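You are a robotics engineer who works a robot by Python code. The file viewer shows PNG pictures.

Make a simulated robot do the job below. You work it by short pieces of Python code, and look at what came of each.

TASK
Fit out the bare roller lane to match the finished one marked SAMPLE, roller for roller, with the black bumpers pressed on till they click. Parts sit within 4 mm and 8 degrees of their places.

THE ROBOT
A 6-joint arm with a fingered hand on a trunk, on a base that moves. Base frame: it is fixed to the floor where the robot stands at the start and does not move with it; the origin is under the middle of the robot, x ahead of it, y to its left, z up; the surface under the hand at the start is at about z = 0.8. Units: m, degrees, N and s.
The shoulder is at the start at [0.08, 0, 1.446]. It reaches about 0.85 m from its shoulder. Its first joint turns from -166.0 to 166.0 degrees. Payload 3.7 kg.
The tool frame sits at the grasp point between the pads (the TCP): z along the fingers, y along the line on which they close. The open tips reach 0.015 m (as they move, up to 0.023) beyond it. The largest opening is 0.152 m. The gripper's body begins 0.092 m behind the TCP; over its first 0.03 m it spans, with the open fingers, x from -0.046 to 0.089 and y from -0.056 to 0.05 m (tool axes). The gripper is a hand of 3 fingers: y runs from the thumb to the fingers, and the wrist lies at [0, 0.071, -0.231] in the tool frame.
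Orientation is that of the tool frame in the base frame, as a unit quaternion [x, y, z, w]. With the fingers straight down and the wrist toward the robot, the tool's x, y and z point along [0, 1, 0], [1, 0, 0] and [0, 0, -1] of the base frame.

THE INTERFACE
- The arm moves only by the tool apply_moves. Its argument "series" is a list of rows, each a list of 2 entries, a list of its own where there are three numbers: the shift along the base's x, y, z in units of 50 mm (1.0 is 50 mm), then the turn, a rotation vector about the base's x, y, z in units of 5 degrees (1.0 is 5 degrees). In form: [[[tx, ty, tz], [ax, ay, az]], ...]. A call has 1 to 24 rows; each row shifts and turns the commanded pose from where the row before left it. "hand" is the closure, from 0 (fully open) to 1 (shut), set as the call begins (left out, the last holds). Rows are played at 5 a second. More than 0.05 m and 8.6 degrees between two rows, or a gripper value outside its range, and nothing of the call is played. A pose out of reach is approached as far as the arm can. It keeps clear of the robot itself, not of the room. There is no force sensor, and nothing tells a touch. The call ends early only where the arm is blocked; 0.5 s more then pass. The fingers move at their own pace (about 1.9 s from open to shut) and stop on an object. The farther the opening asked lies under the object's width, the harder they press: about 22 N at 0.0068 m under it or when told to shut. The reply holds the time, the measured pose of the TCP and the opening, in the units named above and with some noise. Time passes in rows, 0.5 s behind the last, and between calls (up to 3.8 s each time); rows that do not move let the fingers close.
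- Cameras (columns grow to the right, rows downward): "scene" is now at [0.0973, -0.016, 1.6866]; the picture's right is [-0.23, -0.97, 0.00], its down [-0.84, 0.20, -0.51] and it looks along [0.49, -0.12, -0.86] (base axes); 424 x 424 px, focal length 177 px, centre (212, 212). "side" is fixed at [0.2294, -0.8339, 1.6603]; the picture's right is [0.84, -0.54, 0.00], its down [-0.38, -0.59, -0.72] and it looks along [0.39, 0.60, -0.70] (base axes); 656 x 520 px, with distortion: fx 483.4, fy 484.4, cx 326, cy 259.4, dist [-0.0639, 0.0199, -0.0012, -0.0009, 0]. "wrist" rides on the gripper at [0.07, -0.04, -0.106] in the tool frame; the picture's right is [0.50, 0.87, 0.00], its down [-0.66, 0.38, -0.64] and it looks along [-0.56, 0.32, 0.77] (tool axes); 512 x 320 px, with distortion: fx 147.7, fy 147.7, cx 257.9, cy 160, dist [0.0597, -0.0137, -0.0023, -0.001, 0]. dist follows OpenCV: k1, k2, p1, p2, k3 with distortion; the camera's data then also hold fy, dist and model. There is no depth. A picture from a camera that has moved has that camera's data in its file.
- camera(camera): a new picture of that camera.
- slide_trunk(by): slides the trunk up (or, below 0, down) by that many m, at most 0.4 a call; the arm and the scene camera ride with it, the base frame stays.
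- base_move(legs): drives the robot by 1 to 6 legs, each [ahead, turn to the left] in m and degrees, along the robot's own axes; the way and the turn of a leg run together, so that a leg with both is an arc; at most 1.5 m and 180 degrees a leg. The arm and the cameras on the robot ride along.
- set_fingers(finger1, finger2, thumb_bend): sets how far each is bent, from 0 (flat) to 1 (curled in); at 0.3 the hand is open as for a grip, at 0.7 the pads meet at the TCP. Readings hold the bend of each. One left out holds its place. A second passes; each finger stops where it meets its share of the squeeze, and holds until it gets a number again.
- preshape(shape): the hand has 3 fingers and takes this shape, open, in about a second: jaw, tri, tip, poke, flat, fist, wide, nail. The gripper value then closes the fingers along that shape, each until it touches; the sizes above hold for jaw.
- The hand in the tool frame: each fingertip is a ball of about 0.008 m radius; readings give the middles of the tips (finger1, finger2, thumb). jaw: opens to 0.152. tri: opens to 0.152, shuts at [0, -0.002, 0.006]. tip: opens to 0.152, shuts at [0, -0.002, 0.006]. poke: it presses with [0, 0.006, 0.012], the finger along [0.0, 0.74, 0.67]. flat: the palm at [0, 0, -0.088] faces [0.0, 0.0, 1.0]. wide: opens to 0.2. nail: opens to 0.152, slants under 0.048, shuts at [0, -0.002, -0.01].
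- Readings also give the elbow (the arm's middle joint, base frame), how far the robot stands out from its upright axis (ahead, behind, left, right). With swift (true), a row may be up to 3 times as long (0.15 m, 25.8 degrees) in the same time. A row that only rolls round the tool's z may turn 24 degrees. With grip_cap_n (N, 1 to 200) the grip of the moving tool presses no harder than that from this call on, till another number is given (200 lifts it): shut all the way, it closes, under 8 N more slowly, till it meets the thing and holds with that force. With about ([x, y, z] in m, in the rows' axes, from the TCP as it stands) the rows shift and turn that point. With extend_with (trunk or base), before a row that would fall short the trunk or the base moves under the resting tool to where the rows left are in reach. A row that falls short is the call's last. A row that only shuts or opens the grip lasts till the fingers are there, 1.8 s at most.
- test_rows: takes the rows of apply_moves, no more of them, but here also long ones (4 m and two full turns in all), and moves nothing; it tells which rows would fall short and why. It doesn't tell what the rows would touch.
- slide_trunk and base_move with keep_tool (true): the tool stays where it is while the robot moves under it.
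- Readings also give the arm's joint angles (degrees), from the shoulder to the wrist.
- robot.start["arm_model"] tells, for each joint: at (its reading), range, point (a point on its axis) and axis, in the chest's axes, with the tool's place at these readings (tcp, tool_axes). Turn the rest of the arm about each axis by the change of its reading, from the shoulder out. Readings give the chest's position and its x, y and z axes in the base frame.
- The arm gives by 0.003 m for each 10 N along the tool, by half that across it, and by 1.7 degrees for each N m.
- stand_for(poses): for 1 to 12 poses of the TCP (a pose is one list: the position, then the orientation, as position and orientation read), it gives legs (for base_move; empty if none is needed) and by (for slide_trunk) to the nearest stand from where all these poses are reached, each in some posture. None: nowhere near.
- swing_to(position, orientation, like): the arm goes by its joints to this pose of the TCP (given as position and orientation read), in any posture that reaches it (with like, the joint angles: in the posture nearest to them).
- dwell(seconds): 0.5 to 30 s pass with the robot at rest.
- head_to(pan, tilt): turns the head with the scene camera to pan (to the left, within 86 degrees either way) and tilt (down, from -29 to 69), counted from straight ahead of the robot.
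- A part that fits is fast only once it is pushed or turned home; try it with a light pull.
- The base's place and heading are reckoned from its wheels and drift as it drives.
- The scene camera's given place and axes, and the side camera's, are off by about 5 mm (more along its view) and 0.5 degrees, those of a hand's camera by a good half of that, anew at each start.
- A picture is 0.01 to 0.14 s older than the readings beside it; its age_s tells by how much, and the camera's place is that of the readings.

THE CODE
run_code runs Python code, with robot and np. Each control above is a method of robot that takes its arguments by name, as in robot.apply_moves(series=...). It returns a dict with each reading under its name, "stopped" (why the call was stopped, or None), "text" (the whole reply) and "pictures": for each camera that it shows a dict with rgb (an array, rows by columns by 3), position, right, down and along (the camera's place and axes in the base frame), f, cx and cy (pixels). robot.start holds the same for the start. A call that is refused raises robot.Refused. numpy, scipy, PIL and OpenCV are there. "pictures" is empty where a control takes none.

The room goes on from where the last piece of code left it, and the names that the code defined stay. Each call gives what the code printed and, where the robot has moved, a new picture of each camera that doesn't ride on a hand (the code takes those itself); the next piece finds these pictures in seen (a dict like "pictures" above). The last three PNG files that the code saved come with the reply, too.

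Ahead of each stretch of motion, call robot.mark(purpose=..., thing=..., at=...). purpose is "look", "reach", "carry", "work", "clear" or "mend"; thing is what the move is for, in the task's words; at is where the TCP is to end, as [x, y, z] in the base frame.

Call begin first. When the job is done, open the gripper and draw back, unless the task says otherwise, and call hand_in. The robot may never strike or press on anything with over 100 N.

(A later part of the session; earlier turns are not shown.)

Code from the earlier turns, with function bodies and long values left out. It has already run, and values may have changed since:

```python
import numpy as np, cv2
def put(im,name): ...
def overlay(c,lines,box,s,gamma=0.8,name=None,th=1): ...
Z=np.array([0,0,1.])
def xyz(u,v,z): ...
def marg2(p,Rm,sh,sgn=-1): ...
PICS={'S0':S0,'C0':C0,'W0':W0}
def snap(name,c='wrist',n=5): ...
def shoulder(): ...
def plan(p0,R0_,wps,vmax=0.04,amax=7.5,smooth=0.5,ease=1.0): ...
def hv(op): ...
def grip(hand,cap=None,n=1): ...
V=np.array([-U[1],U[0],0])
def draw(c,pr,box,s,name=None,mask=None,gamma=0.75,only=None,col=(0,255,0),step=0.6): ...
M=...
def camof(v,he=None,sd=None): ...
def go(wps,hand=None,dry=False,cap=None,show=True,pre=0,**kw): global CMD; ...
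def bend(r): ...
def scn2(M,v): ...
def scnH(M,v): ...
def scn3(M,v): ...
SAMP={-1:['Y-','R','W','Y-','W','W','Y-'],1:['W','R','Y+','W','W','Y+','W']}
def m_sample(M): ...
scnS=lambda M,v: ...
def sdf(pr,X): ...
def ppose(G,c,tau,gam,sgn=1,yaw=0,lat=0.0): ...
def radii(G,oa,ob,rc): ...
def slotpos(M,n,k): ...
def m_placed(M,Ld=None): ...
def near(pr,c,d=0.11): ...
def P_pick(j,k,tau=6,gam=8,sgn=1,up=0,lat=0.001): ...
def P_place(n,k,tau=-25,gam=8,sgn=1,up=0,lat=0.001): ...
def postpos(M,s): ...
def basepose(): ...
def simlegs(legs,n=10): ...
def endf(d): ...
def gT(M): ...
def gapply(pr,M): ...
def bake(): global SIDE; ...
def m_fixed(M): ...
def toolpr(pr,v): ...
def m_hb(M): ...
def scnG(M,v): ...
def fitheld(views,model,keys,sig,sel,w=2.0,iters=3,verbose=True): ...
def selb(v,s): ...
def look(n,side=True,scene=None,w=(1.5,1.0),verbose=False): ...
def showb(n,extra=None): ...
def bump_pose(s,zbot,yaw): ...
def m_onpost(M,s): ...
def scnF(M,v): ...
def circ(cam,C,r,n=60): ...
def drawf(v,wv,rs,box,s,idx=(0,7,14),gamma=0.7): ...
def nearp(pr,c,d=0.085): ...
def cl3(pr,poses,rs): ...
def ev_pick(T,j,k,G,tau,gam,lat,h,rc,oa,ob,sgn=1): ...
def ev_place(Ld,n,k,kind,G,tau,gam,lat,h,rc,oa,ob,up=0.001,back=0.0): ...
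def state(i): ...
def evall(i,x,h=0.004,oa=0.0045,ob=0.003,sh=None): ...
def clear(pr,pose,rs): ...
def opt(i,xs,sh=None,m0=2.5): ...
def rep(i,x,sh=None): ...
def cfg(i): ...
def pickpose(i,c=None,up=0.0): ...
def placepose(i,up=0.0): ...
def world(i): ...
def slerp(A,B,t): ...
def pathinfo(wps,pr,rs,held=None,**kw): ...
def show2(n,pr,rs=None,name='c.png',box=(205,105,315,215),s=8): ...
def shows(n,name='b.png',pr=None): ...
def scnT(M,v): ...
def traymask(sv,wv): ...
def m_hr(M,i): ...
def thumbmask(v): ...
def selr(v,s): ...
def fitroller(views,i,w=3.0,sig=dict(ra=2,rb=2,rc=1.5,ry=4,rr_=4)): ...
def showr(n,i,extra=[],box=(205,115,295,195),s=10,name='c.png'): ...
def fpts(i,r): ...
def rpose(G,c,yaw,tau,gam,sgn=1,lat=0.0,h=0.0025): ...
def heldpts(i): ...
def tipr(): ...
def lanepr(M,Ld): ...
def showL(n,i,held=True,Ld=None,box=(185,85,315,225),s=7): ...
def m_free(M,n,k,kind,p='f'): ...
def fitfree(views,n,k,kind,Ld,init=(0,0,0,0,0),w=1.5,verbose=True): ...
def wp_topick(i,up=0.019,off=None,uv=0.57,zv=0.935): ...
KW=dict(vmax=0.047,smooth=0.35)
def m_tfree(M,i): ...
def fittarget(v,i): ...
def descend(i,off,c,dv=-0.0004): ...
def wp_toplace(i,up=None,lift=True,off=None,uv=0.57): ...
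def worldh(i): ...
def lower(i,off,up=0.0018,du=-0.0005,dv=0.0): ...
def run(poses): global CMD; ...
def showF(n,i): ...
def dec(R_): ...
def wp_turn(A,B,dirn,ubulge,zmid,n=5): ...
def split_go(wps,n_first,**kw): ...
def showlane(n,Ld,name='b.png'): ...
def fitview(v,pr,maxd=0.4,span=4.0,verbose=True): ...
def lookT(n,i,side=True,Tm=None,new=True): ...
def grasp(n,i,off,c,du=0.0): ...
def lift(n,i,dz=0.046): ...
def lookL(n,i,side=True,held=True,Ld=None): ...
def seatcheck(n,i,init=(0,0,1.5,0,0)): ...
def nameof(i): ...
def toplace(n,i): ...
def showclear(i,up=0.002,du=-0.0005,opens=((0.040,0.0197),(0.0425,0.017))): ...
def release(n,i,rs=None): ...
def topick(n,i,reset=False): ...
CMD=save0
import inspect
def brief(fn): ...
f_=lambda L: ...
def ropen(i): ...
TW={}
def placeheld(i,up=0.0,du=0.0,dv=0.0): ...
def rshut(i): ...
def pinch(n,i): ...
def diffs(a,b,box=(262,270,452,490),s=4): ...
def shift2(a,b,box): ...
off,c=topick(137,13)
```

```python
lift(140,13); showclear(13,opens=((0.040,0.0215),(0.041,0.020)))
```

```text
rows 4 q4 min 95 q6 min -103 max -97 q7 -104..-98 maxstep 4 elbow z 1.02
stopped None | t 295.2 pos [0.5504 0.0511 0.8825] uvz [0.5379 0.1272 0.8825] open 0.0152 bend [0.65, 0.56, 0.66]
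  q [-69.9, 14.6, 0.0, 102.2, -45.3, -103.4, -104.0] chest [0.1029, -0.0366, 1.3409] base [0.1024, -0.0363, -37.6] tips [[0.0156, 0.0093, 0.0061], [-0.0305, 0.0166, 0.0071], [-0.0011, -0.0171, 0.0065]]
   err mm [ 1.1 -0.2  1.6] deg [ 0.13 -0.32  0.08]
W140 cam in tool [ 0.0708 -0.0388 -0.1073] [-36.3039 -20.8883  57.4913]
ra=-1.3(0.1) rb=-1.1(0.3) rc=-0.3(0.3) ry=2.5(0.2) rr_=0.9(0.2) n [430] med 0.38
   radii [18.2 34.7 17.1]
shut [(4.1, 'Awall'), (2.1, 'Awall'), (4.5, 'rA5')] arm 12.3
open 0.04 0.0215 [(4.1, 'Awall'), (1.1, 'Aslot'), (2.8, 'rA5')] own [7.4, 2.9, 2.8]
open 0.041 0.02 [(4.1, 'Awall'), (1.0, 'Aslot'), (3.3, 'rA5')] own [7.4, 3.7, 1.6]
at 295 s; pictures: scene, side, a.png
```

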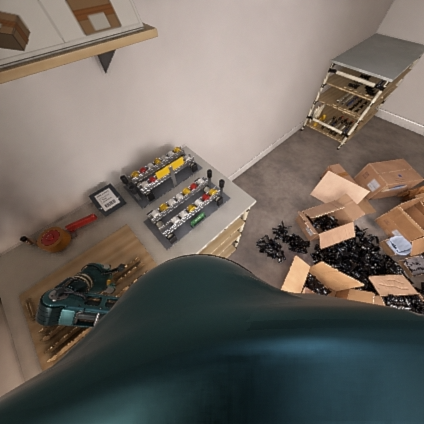

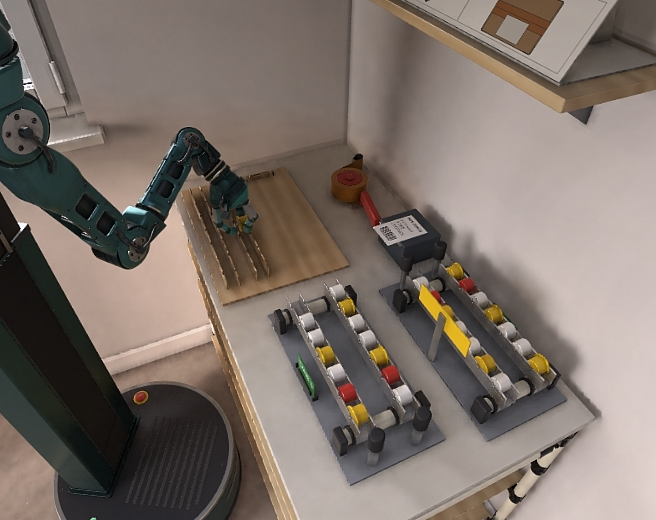

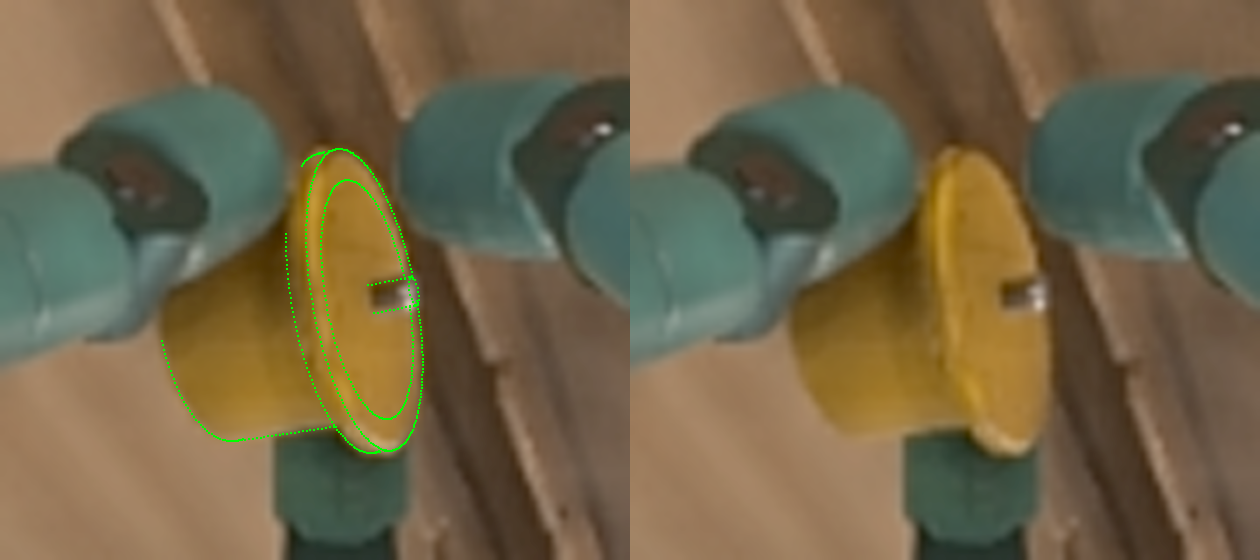

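```python
off=toplace(141,13); showclear(13,opens=((0.040,0.0215),(0.039,0.021)))
```

```text
arm [12, 12, 14, 16, 16, 14, 13, 13, 13, 13]
   clear [22, 37, 47, 59, 74, 44, 27, 20, 10, 4]
   rows 10 q4 min 105 q6 min -103 max -79 q7 -142..-108 maxstep 7 elbow z 1.00
stopped None | t 297.6 pos [ 0.5261 -0.2554  0.9199] uvz [ 0.5565 -0.1797  0.9199] open 0.0152 bend [0.65, 0.56, 0.66]
  q [-32.6, 3.9, 0.0, 116.8, -48.7, -79.7, -141.0] chest [0.1028, -0.0367, 1.3409] base [0.1024, -0.0363, -37.6] tips [[0.0156, 0.0093, 0.0061], [-0.0305, 0.0166, 0.0071], [-0.0011, -0.0171, 0.0065]]
   err mm [2.2 1.5 1.7] deg [0.01 0.2  0.16]
W141 cam in tool [ 0.0721 -0.0413 -0.1073] [-36.3207 -20.9793  57.3481]
ra=-1.3(0.1) rb=-1.5(0.2) rc=-0.1(0.2) ry=2.7(0.2) rr_=0.0(0.2) n [443] med 0.38

  W141 729 med 0.34 [-1.8  0.7  1.4] [-0.08 -0.17  0.  ]
   true-cmd [-0.1  1.4  4.1] [-0.04  0.01  0.22]
   roller-seat [-1.5  1.  35.4] yaw 0.5 roll -0.7
shut [(4.1, 'Awall'), (1.8, 'Awall'), (4.5, 'rA5')] arm 12.5
open 0.04 0.0215 [(4.1, 'Awall'), (0.9, 'Aslot'), (2.7, 'rA5')] own [7.2, 2.9, 2.6]
open 0.039 0.021 [(4.1, 'Awall'), (1.1, 'Aslot'), (2.9, 'rA5')] own [7.2, 2.1, 2.2]
at 298 s; pictures: scene, side, c.png, b.png
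```

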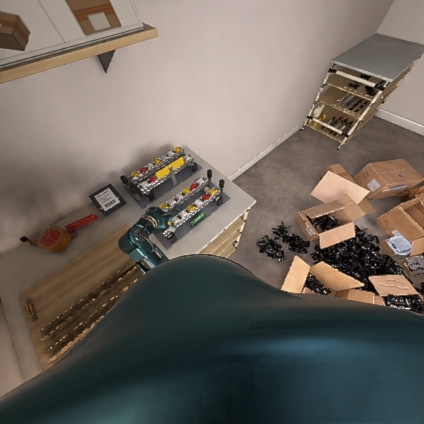

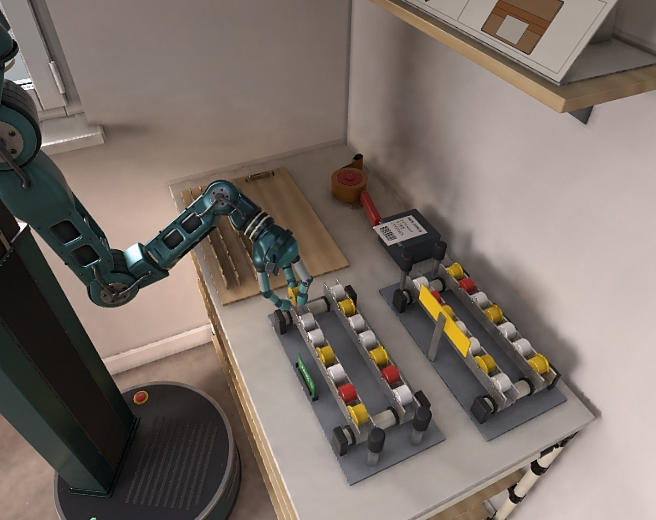

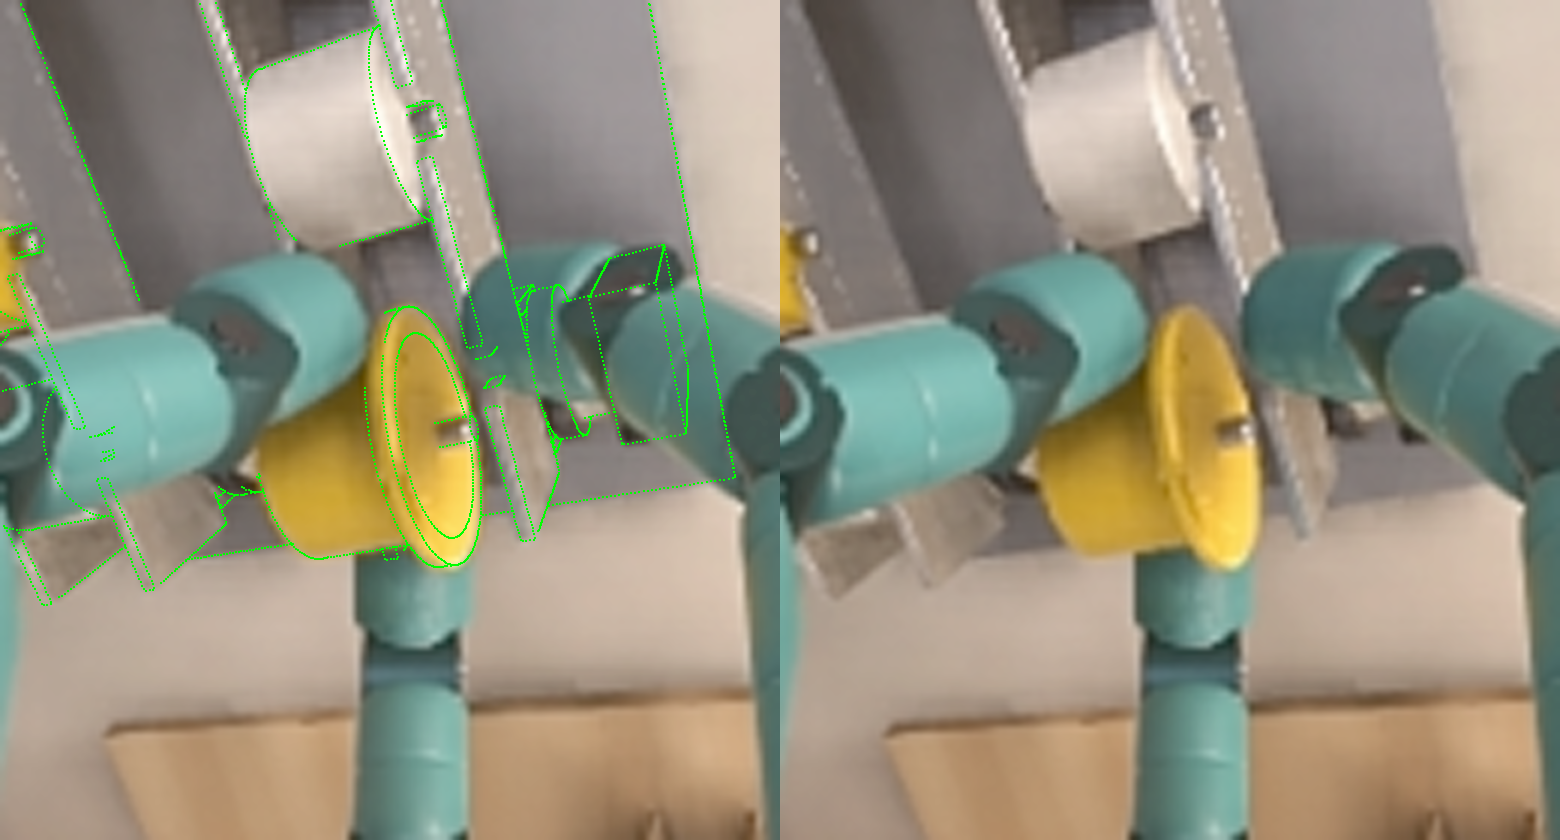

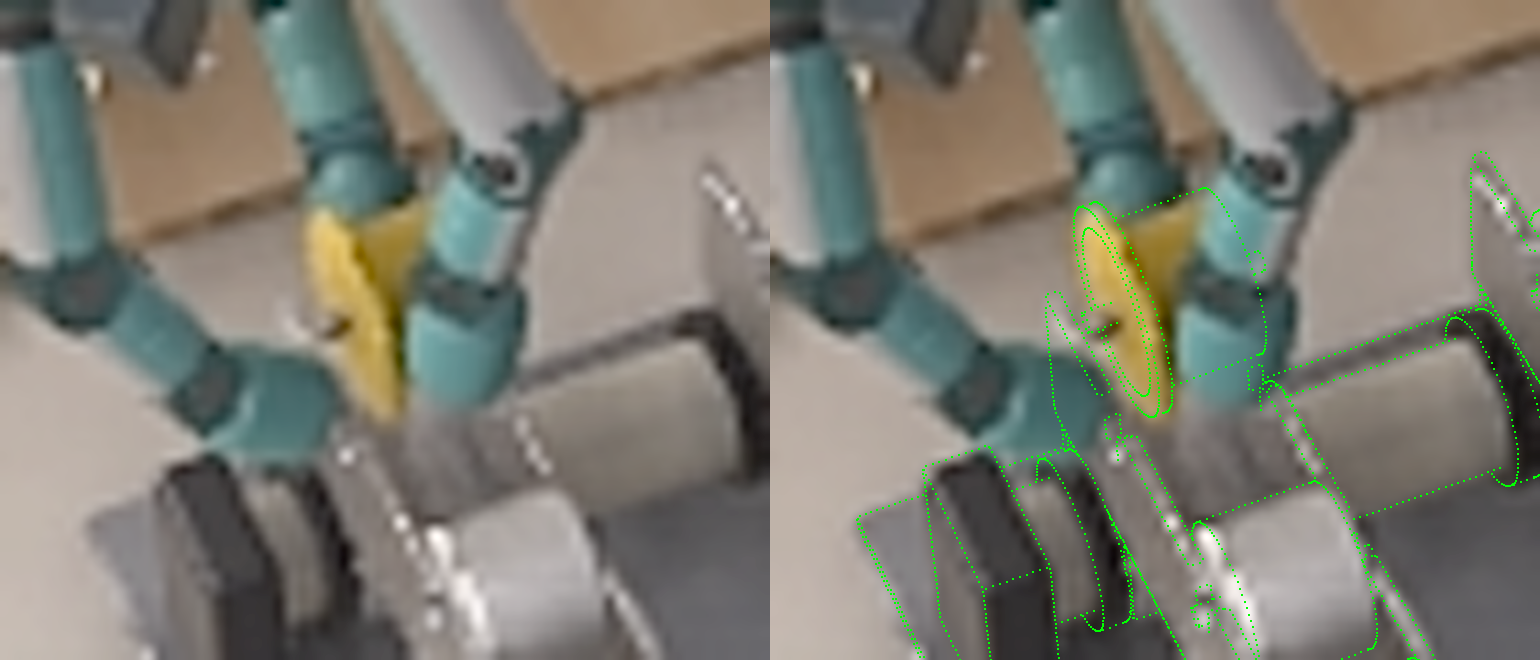

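```python
TW[13]=0.6
lower(13,off,du=-0.0005,up=0.0012,dv=-0.0001); f=seatcheck(142,13); print(f)
```

```text
move [  1.1  -1.2 -34. ] arm 12.4 [(3.5, 'Awall'), (1.7, 'Aslot'), (4.2, 'rA5')] [(3.5, 'Awall'), (0.7, 'Aslot'), (2.3, 'rA5')]
stopped None | t 299.1 pos [ 0.5268 -0.2568  0.887 ] uvz [ 0.5574 -0.181   0.887 ] open 0.0153 bend [0.65, 0.56, 0.66]
  q [-32.2, 2.3, 0.0, 111.3, -49.3, -75.1, -136.0] chest [0.1029, -0.0365, 1.3409] base [0.1024, -0.0363, -37.6] tips [[0.0156, 0.0093, 0.0061], [-0.0305, 0.0166, 0.0071], [-0.0011, -0.0171, 0.0065]]
   err mm [2.  1.5 2.7]
W142 cam in tool [ 0.0711 -0.0394 -0.1084] [-36.2202 -20.7713  57.4818]

  W142 727 med 0.32 [-1.7 -0.2  1. ] [-0.16 -0.24 -0.01]
   true-cmd [-0.7  1.5  4.7] [ 0.15 -0.43  0.21]
fdu=-0.2(0.6) fdv=0.5(0.5) fdz=1.1(1.0) fyw=0.3(0.8) frl=0.4(1.0)
  W142 215 med 0.24 [-1.7 -0.2  1. ] [-0.16 -0.24 -0.01]
[-0.167   0.5105  1.0561  0.2507  0.3922]
at 299 s; pictures: scene, side, c.png, b.png
```

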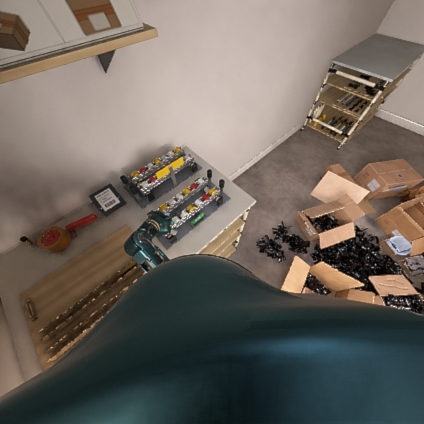

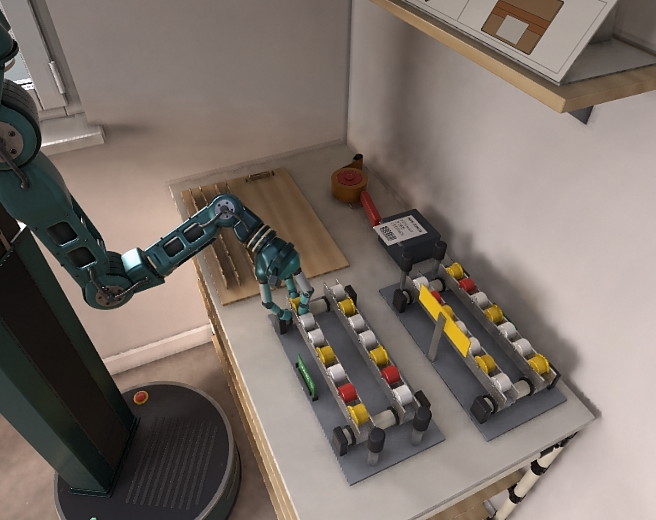

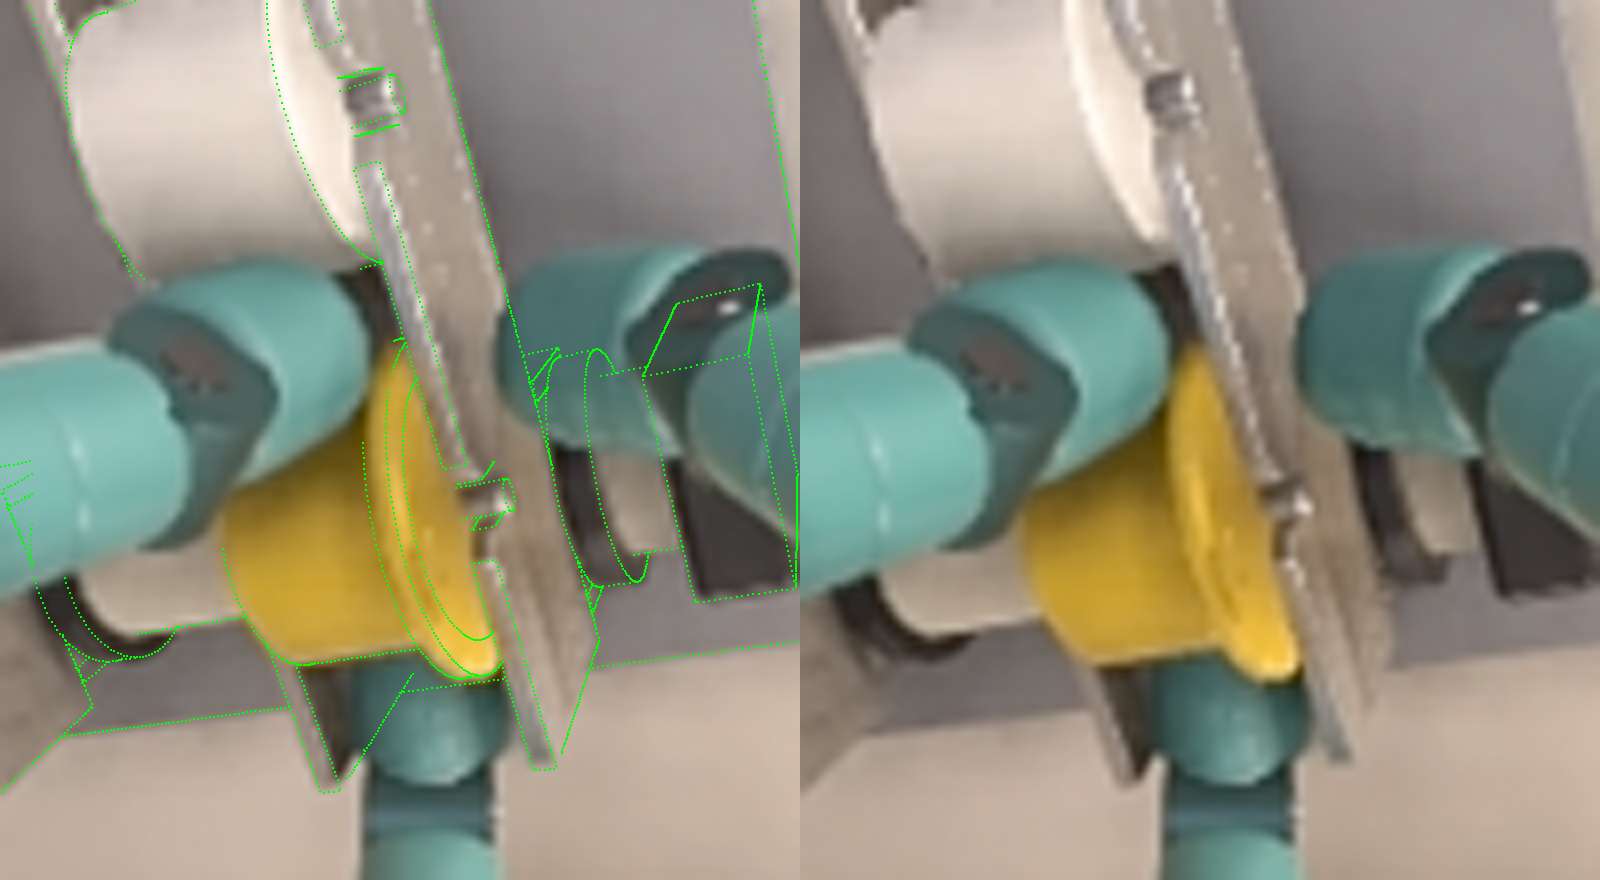

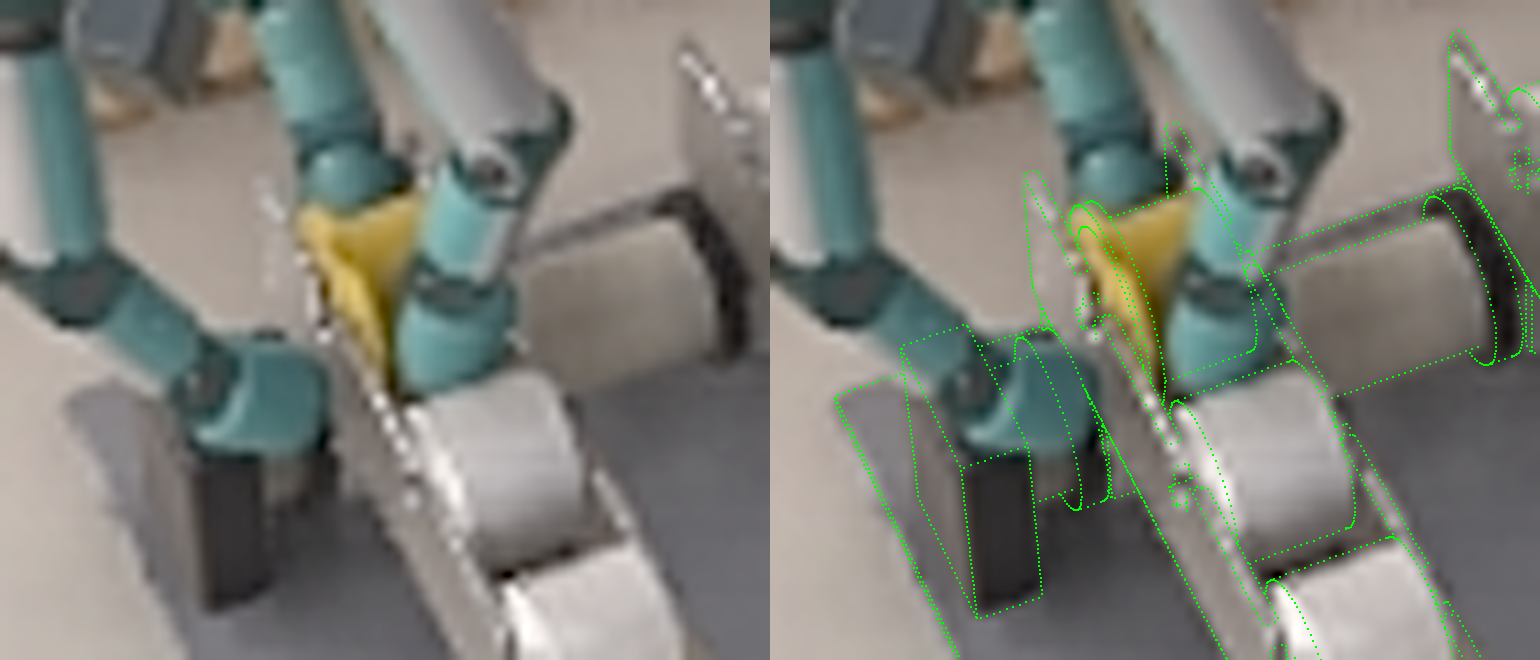

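```python
release(143,13,rs=(0.021,0.0388,0.0202)); print(np.round(np.array(tipr())*1e3,1))
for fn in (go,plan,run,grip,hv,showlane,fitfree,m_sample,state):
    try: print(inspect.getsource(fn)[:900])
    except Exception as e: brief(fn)
print(KW)
```

```text
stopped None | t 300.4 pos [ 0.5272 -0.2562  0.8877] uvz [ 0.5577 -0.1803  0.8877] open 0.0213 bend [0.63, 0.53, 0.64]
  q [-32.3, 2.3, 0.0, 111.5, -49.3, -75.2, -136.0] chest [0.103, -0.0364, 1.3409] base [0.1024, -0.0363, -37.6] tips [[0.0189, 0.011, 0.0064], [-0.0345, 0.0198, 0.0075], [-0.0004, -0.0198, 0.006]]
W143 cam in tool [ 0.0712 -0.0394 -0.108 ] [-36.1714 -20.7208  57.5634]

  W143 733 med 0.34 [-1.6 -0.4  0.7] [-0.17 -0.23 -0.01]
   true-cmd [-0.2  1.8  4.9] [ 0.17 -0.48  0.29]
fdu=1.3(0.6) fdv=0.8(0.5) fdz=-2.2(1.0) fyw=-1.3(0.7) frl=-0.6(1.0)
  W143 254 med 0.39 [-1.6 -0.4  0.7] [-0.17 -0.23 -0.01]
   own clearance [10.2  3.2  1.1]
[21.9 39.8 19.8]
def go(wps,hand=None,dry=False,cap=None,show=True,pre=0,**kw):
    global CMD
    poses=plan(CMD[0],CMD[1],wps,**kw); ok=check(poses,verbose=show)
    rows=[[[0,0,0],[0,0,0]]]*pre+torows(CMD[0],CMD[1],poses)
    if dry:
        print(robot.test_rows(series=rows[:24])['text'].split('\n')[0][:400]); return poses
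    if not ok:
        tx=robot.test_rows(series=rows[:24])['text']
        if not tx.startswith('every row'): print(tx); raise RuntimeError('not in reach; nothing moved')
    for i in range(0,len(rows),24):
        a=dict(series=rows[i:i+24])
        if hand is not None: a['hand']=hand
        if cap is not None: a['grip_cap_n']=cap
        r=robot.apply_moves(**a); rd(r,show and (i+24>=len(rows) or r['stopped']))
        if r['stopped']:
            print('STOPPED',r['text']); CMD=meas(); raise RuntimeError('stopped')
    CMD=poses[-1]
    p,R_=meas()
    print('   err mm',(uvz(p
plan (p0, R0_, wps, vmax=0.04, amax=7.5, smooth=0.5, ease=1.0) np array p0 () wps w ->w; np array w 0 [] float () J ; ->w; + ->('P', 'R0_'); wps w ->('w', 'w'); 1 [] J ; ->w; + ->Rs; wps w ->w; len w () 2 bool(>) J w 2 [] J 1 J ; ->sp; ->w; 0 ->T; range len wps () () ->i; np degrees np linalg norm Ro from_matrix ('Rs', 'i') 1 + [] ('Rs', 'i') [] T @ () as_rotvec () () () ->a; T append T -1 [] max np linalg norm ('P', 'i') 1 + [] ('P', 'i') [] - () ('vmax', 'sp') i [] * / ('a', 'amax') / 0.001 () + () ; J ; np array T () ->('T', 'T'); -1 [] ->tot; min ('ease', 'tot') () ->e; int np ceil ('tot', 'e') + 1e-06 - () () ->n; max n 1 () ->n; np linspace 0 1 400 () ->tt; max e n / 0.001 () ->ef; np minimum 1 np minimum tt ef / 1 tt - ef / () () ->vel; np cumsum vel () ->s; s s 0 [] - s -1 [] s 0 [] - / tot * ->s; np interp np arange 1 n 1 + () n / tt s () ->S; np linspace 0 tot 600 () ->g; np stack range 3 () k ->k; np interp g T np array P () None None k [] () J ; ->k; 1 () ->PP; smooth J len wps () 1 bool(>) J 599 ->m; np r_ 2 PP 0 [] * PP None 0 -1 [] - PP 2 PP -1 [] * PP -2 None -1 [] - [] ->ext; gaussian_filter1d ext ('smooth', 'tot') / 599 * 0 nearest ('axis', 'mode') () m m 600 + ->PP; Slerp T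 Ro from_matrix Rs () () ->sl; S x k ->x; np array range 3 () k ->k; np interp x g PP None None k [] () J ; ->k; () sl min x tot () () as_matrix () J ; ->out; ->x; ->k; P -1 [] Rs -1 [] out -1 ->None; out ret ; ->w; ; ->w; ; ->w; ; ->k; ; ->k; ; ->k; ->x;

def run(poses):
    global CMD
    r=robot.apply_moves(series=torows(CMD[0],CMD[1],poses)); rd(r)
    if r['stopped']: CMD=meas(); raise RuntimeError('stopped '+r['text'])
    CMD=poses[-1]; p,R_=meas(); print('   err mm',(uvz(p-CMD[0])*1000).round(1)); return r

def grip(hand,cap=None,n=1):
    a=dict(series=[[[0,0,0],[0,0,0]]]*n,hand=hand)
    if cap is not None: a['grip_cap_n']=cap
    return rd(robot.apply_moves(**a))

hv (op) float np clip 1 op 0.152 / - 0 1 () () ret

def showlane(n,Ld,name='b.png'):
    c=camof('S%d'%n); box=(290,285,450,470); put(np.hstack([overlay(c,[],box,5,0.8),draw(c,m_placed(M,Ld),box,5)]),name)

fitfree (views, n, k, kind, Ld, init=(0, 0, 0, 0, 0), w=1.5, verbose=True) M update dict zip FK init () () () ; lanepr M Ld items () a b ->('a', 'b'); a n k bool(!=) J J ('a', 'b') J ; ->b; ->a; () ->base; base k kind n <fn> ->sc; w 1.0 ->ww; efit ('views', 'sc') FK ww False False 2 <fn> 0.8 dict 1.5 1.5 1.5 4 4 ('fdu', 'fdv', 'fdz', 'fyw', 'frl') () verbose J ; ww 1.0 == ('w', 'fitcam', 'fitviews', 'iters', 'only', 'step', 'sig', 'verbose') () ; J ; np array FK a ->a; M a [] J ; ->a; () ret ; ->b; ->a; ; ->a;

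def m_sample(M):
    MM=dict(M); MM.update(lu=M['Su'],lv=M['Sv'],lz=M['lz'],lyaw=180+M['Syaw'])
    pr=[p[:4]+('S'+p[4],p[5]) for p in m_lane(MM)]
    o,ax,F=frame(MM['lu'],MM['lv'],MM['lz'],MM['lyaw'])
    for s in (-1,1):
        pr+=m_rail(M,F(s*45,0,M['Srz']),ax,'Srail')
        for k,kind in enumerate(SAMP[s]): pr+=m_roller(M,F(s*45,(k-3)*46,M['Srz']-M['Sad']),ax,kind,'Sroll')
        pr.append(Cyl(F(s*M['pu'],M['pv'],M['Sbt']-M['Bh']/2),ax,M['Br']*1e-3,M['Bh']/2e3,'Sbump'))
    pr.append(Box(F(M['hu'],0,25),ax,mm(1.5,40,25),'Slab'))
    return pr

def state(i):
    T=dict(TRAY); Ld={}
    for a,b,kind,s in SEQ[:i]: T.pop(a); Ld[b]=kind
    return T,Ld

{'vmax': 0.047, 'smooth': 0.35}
at 300 s; pictures: scene, side, a.png, b.png
```

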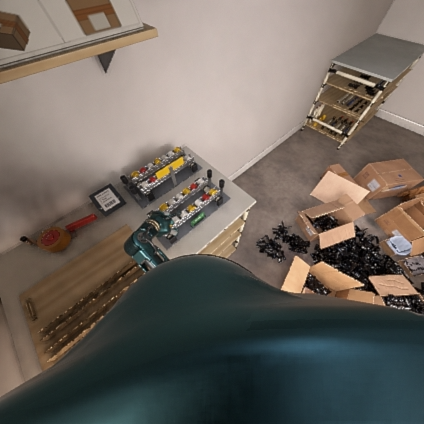

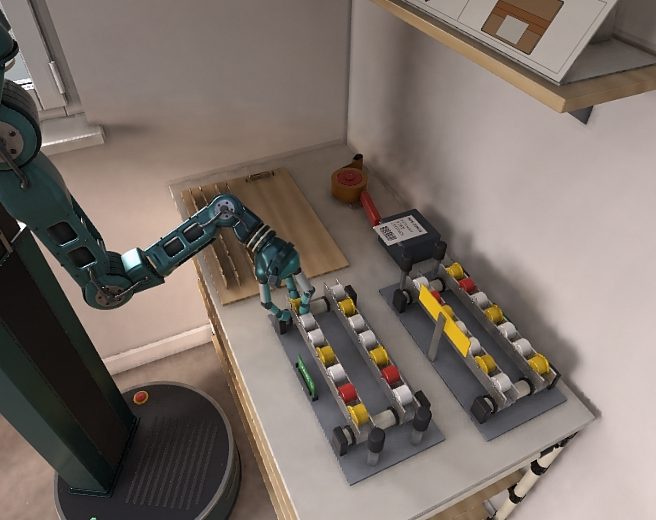

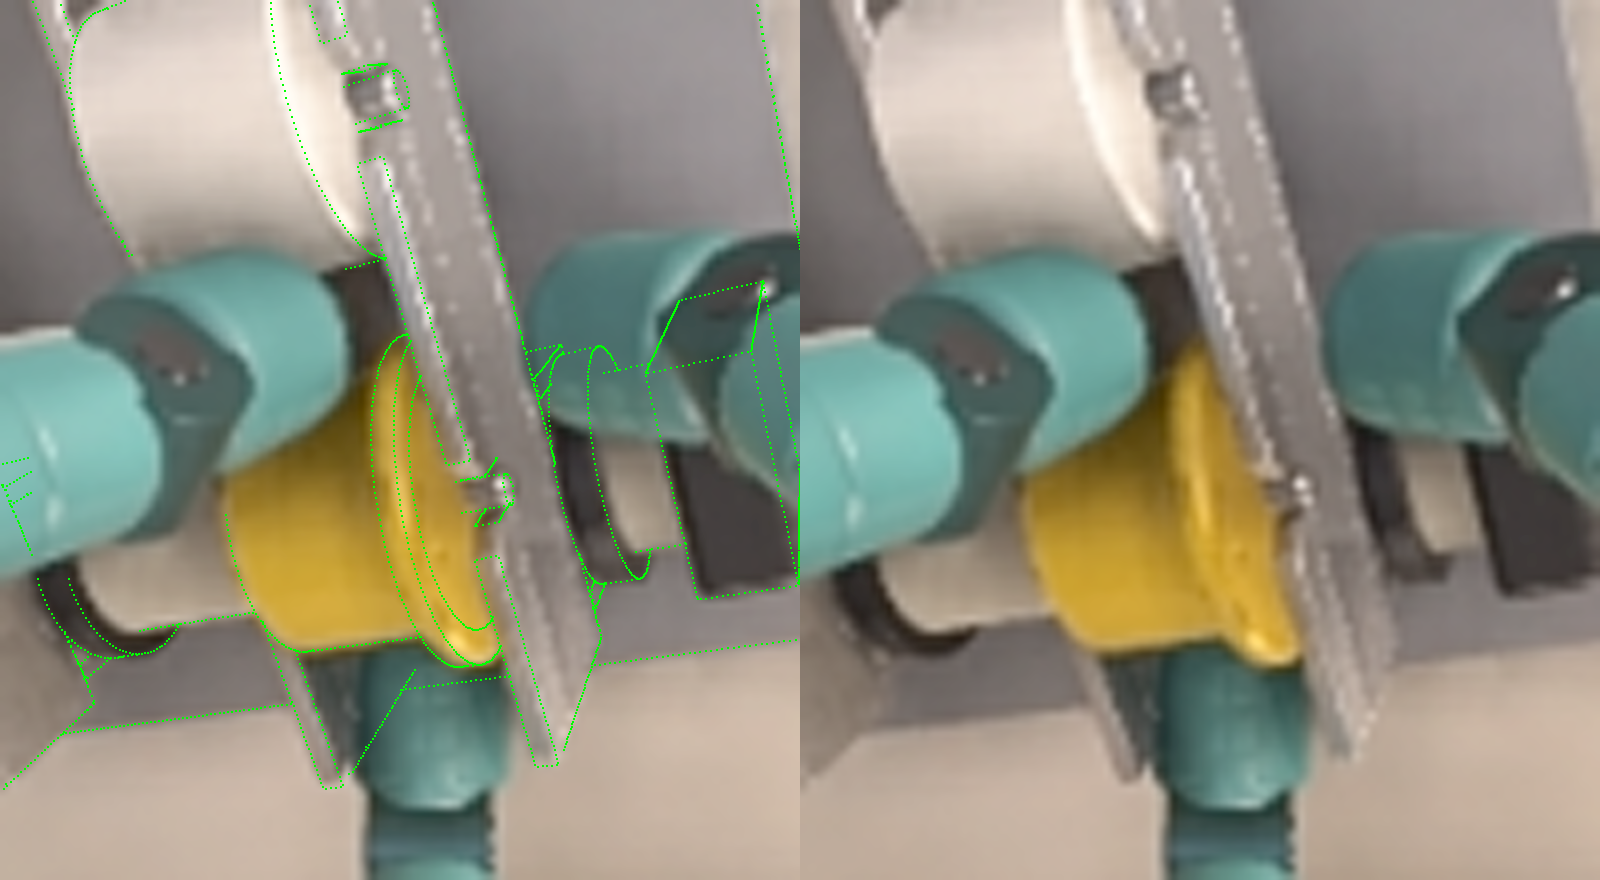

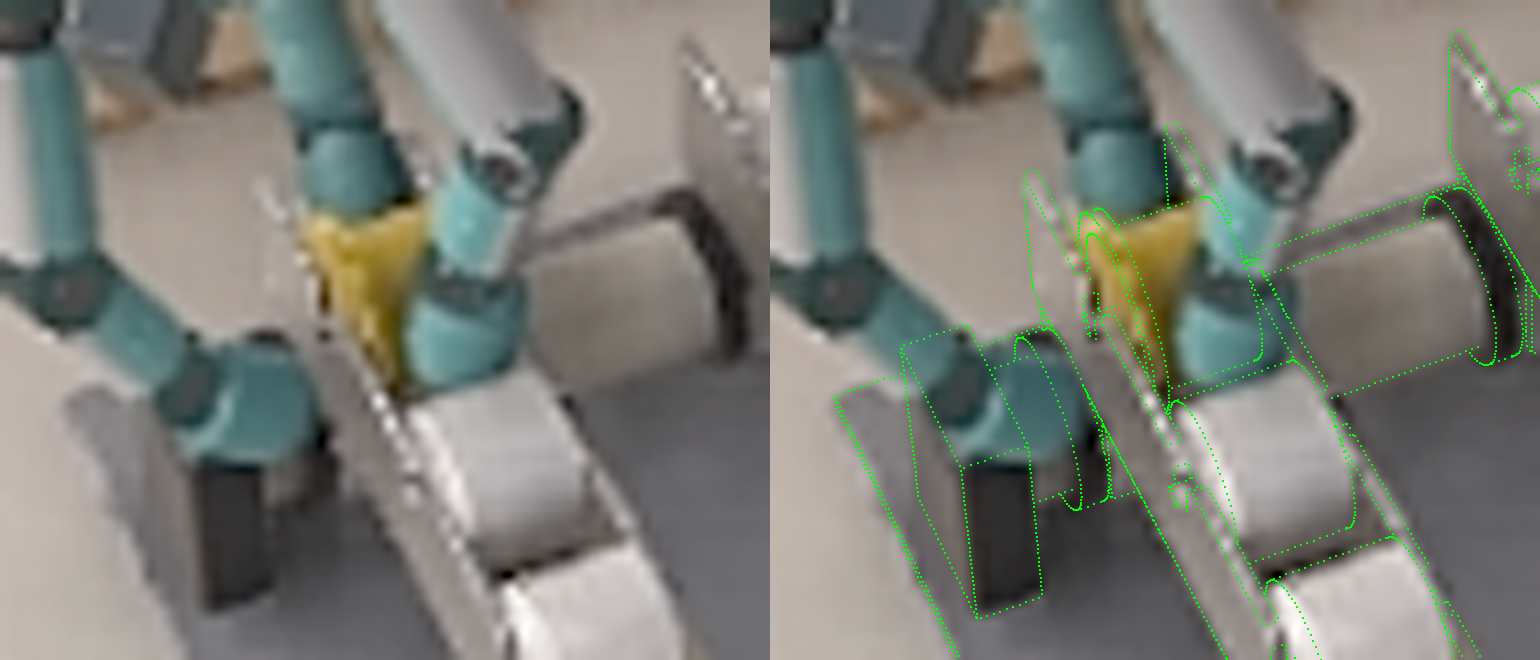

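```python
p0,R0=CMD; end=xyz(0.50,-0.09,1.05); mid=p0+Z*0.07
print(marg2(mid,R0,shoulder()),marg2(end,R0,shoulder()),marg2((mid+end)/2,R0,shoulder()))
assert min(marg2(mid,R0,shoulder()),marg2(end,R0,shoulder()))>2
robot.mark(purpose='clear',thing='roller lane',at=end.tolist())
go([(p0+Z*0.012,R0,0.35),(mid,R0)],vmax=0.04,smooth=0)
go([(end,R0)],hand=0.0,vmax=0.03)
```

```text
13.876210476305296 5.470127018619607 14.730109395917435
   rows 4 q4 min 112 q6 min -85 max -76 q7 -147..-137 maxstep 5 elbow z 1.00
stopped None | t 301.8 pos [ 0.5268 -0.2592  0.9566] uvz [ 0.5577 -0.1834  0.9566] open 0.0227 bend [0.63, 0.53, 0.63]
  q [-32.0, 7.2, 0.0, 121.8, -47.2, -85.3, -147.6] chest [0.1029, -0.0368, 1.3409] base [0.1024, -0.0363, -37.6] tips [[0.0189, 0.011, 0.0064], [-0.0345, 0.0198, 0.0075], [0.0001, -0.0224, 0.0062]]
   err mm [ 2.3 -0.9  2.3] deg [ 0.35 -0.28  0.25]
   rows 6 q4 min 124 q6 min -110 max -88 q7 -161..-148 maxstep 5 elbow z 1.01
stopped None | t 303.5 pos [ 0.4817 -0.1581  1.0533] uvz [ 0.499  -0.0895  1.0533] open 0.1505 bend [0.3, 0.3, 0.31]
  q [-53.0, 14.7, 0.0, 139.5, -66.0, -109.9, -161.1] chest [0.1029, -0.0366, 1.3409] base [0.1024, -0.0363, -37.6] tips [[0.0729, 0.0422, 0.0054], [-0.0731, 0.0422, 0.0056], [0.0001, -0.0854, 0.0061]]
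   err mm [-1.   0.5  3.3] deg [ 0.35 -0.28  0.25]
at 303 s; pictures: scene, side
```

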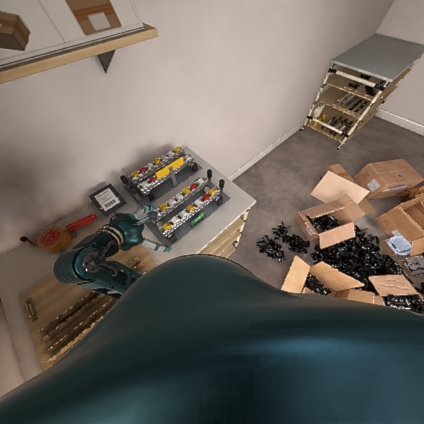

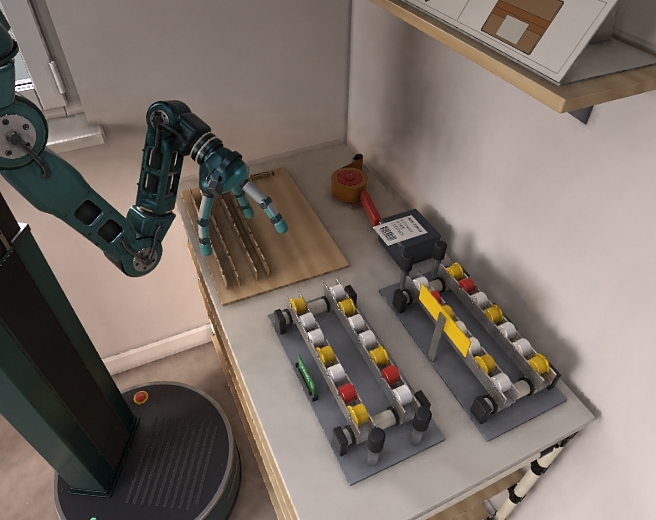

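```python
snap('S144','side',10); snap('W144'); snap('C144','scene',8)
Ld=state(14)[1]; print(sorted(Ld.items())); print('SAMP',SAMP, 'Syaw',M['Syaw'],'lyaw',M['lyaw'])
cS=camof('S144'); box=(258,235,578,495)
put(overlay(cS,[],box,5,0.8),'a.png')
put(draw(cS,lanepr(M,Ld)+m_sample(M),box,5),'b.png')
put(cv2.resize(PICS['W144']['rgb'],None,fx=3,fy=3,interpolation=cv2.INTER_CUBIC),'c.png')
```

```text
W144 cam in tool [ 0.0701 -0.0393 -0.1079] [-36.1361 -20.9599  57.5462]
[(('A', 0), 'Y-'), (('A', 1), 'R'), (('A', 2), 'W'), (('A', 3), 'Y-'), (('A', 4), 'W'), (('A', 5), 'W'), (('A', 6), 'Y-'), (('B', 0), 'W'), (('B', 1), 'R'), (('B', 2), 'Y+'), (('B', 3), 'W'), (('B', 4), 'W'), (('B', 5), 'Y+'), (('B', 6), 'W')]
SAMP {-1: ['Y-', 'R', 'W', 'Y-', 'W', 'W', 'Y-'], 1: ['W', 'R', 'Y+', 'W', 'W', 'Y+', 'W']} Syaw -0.4079610859888133 lyaw -0.45003543442433136
at 303 s; pictures: a.png, b.png, c.png
```

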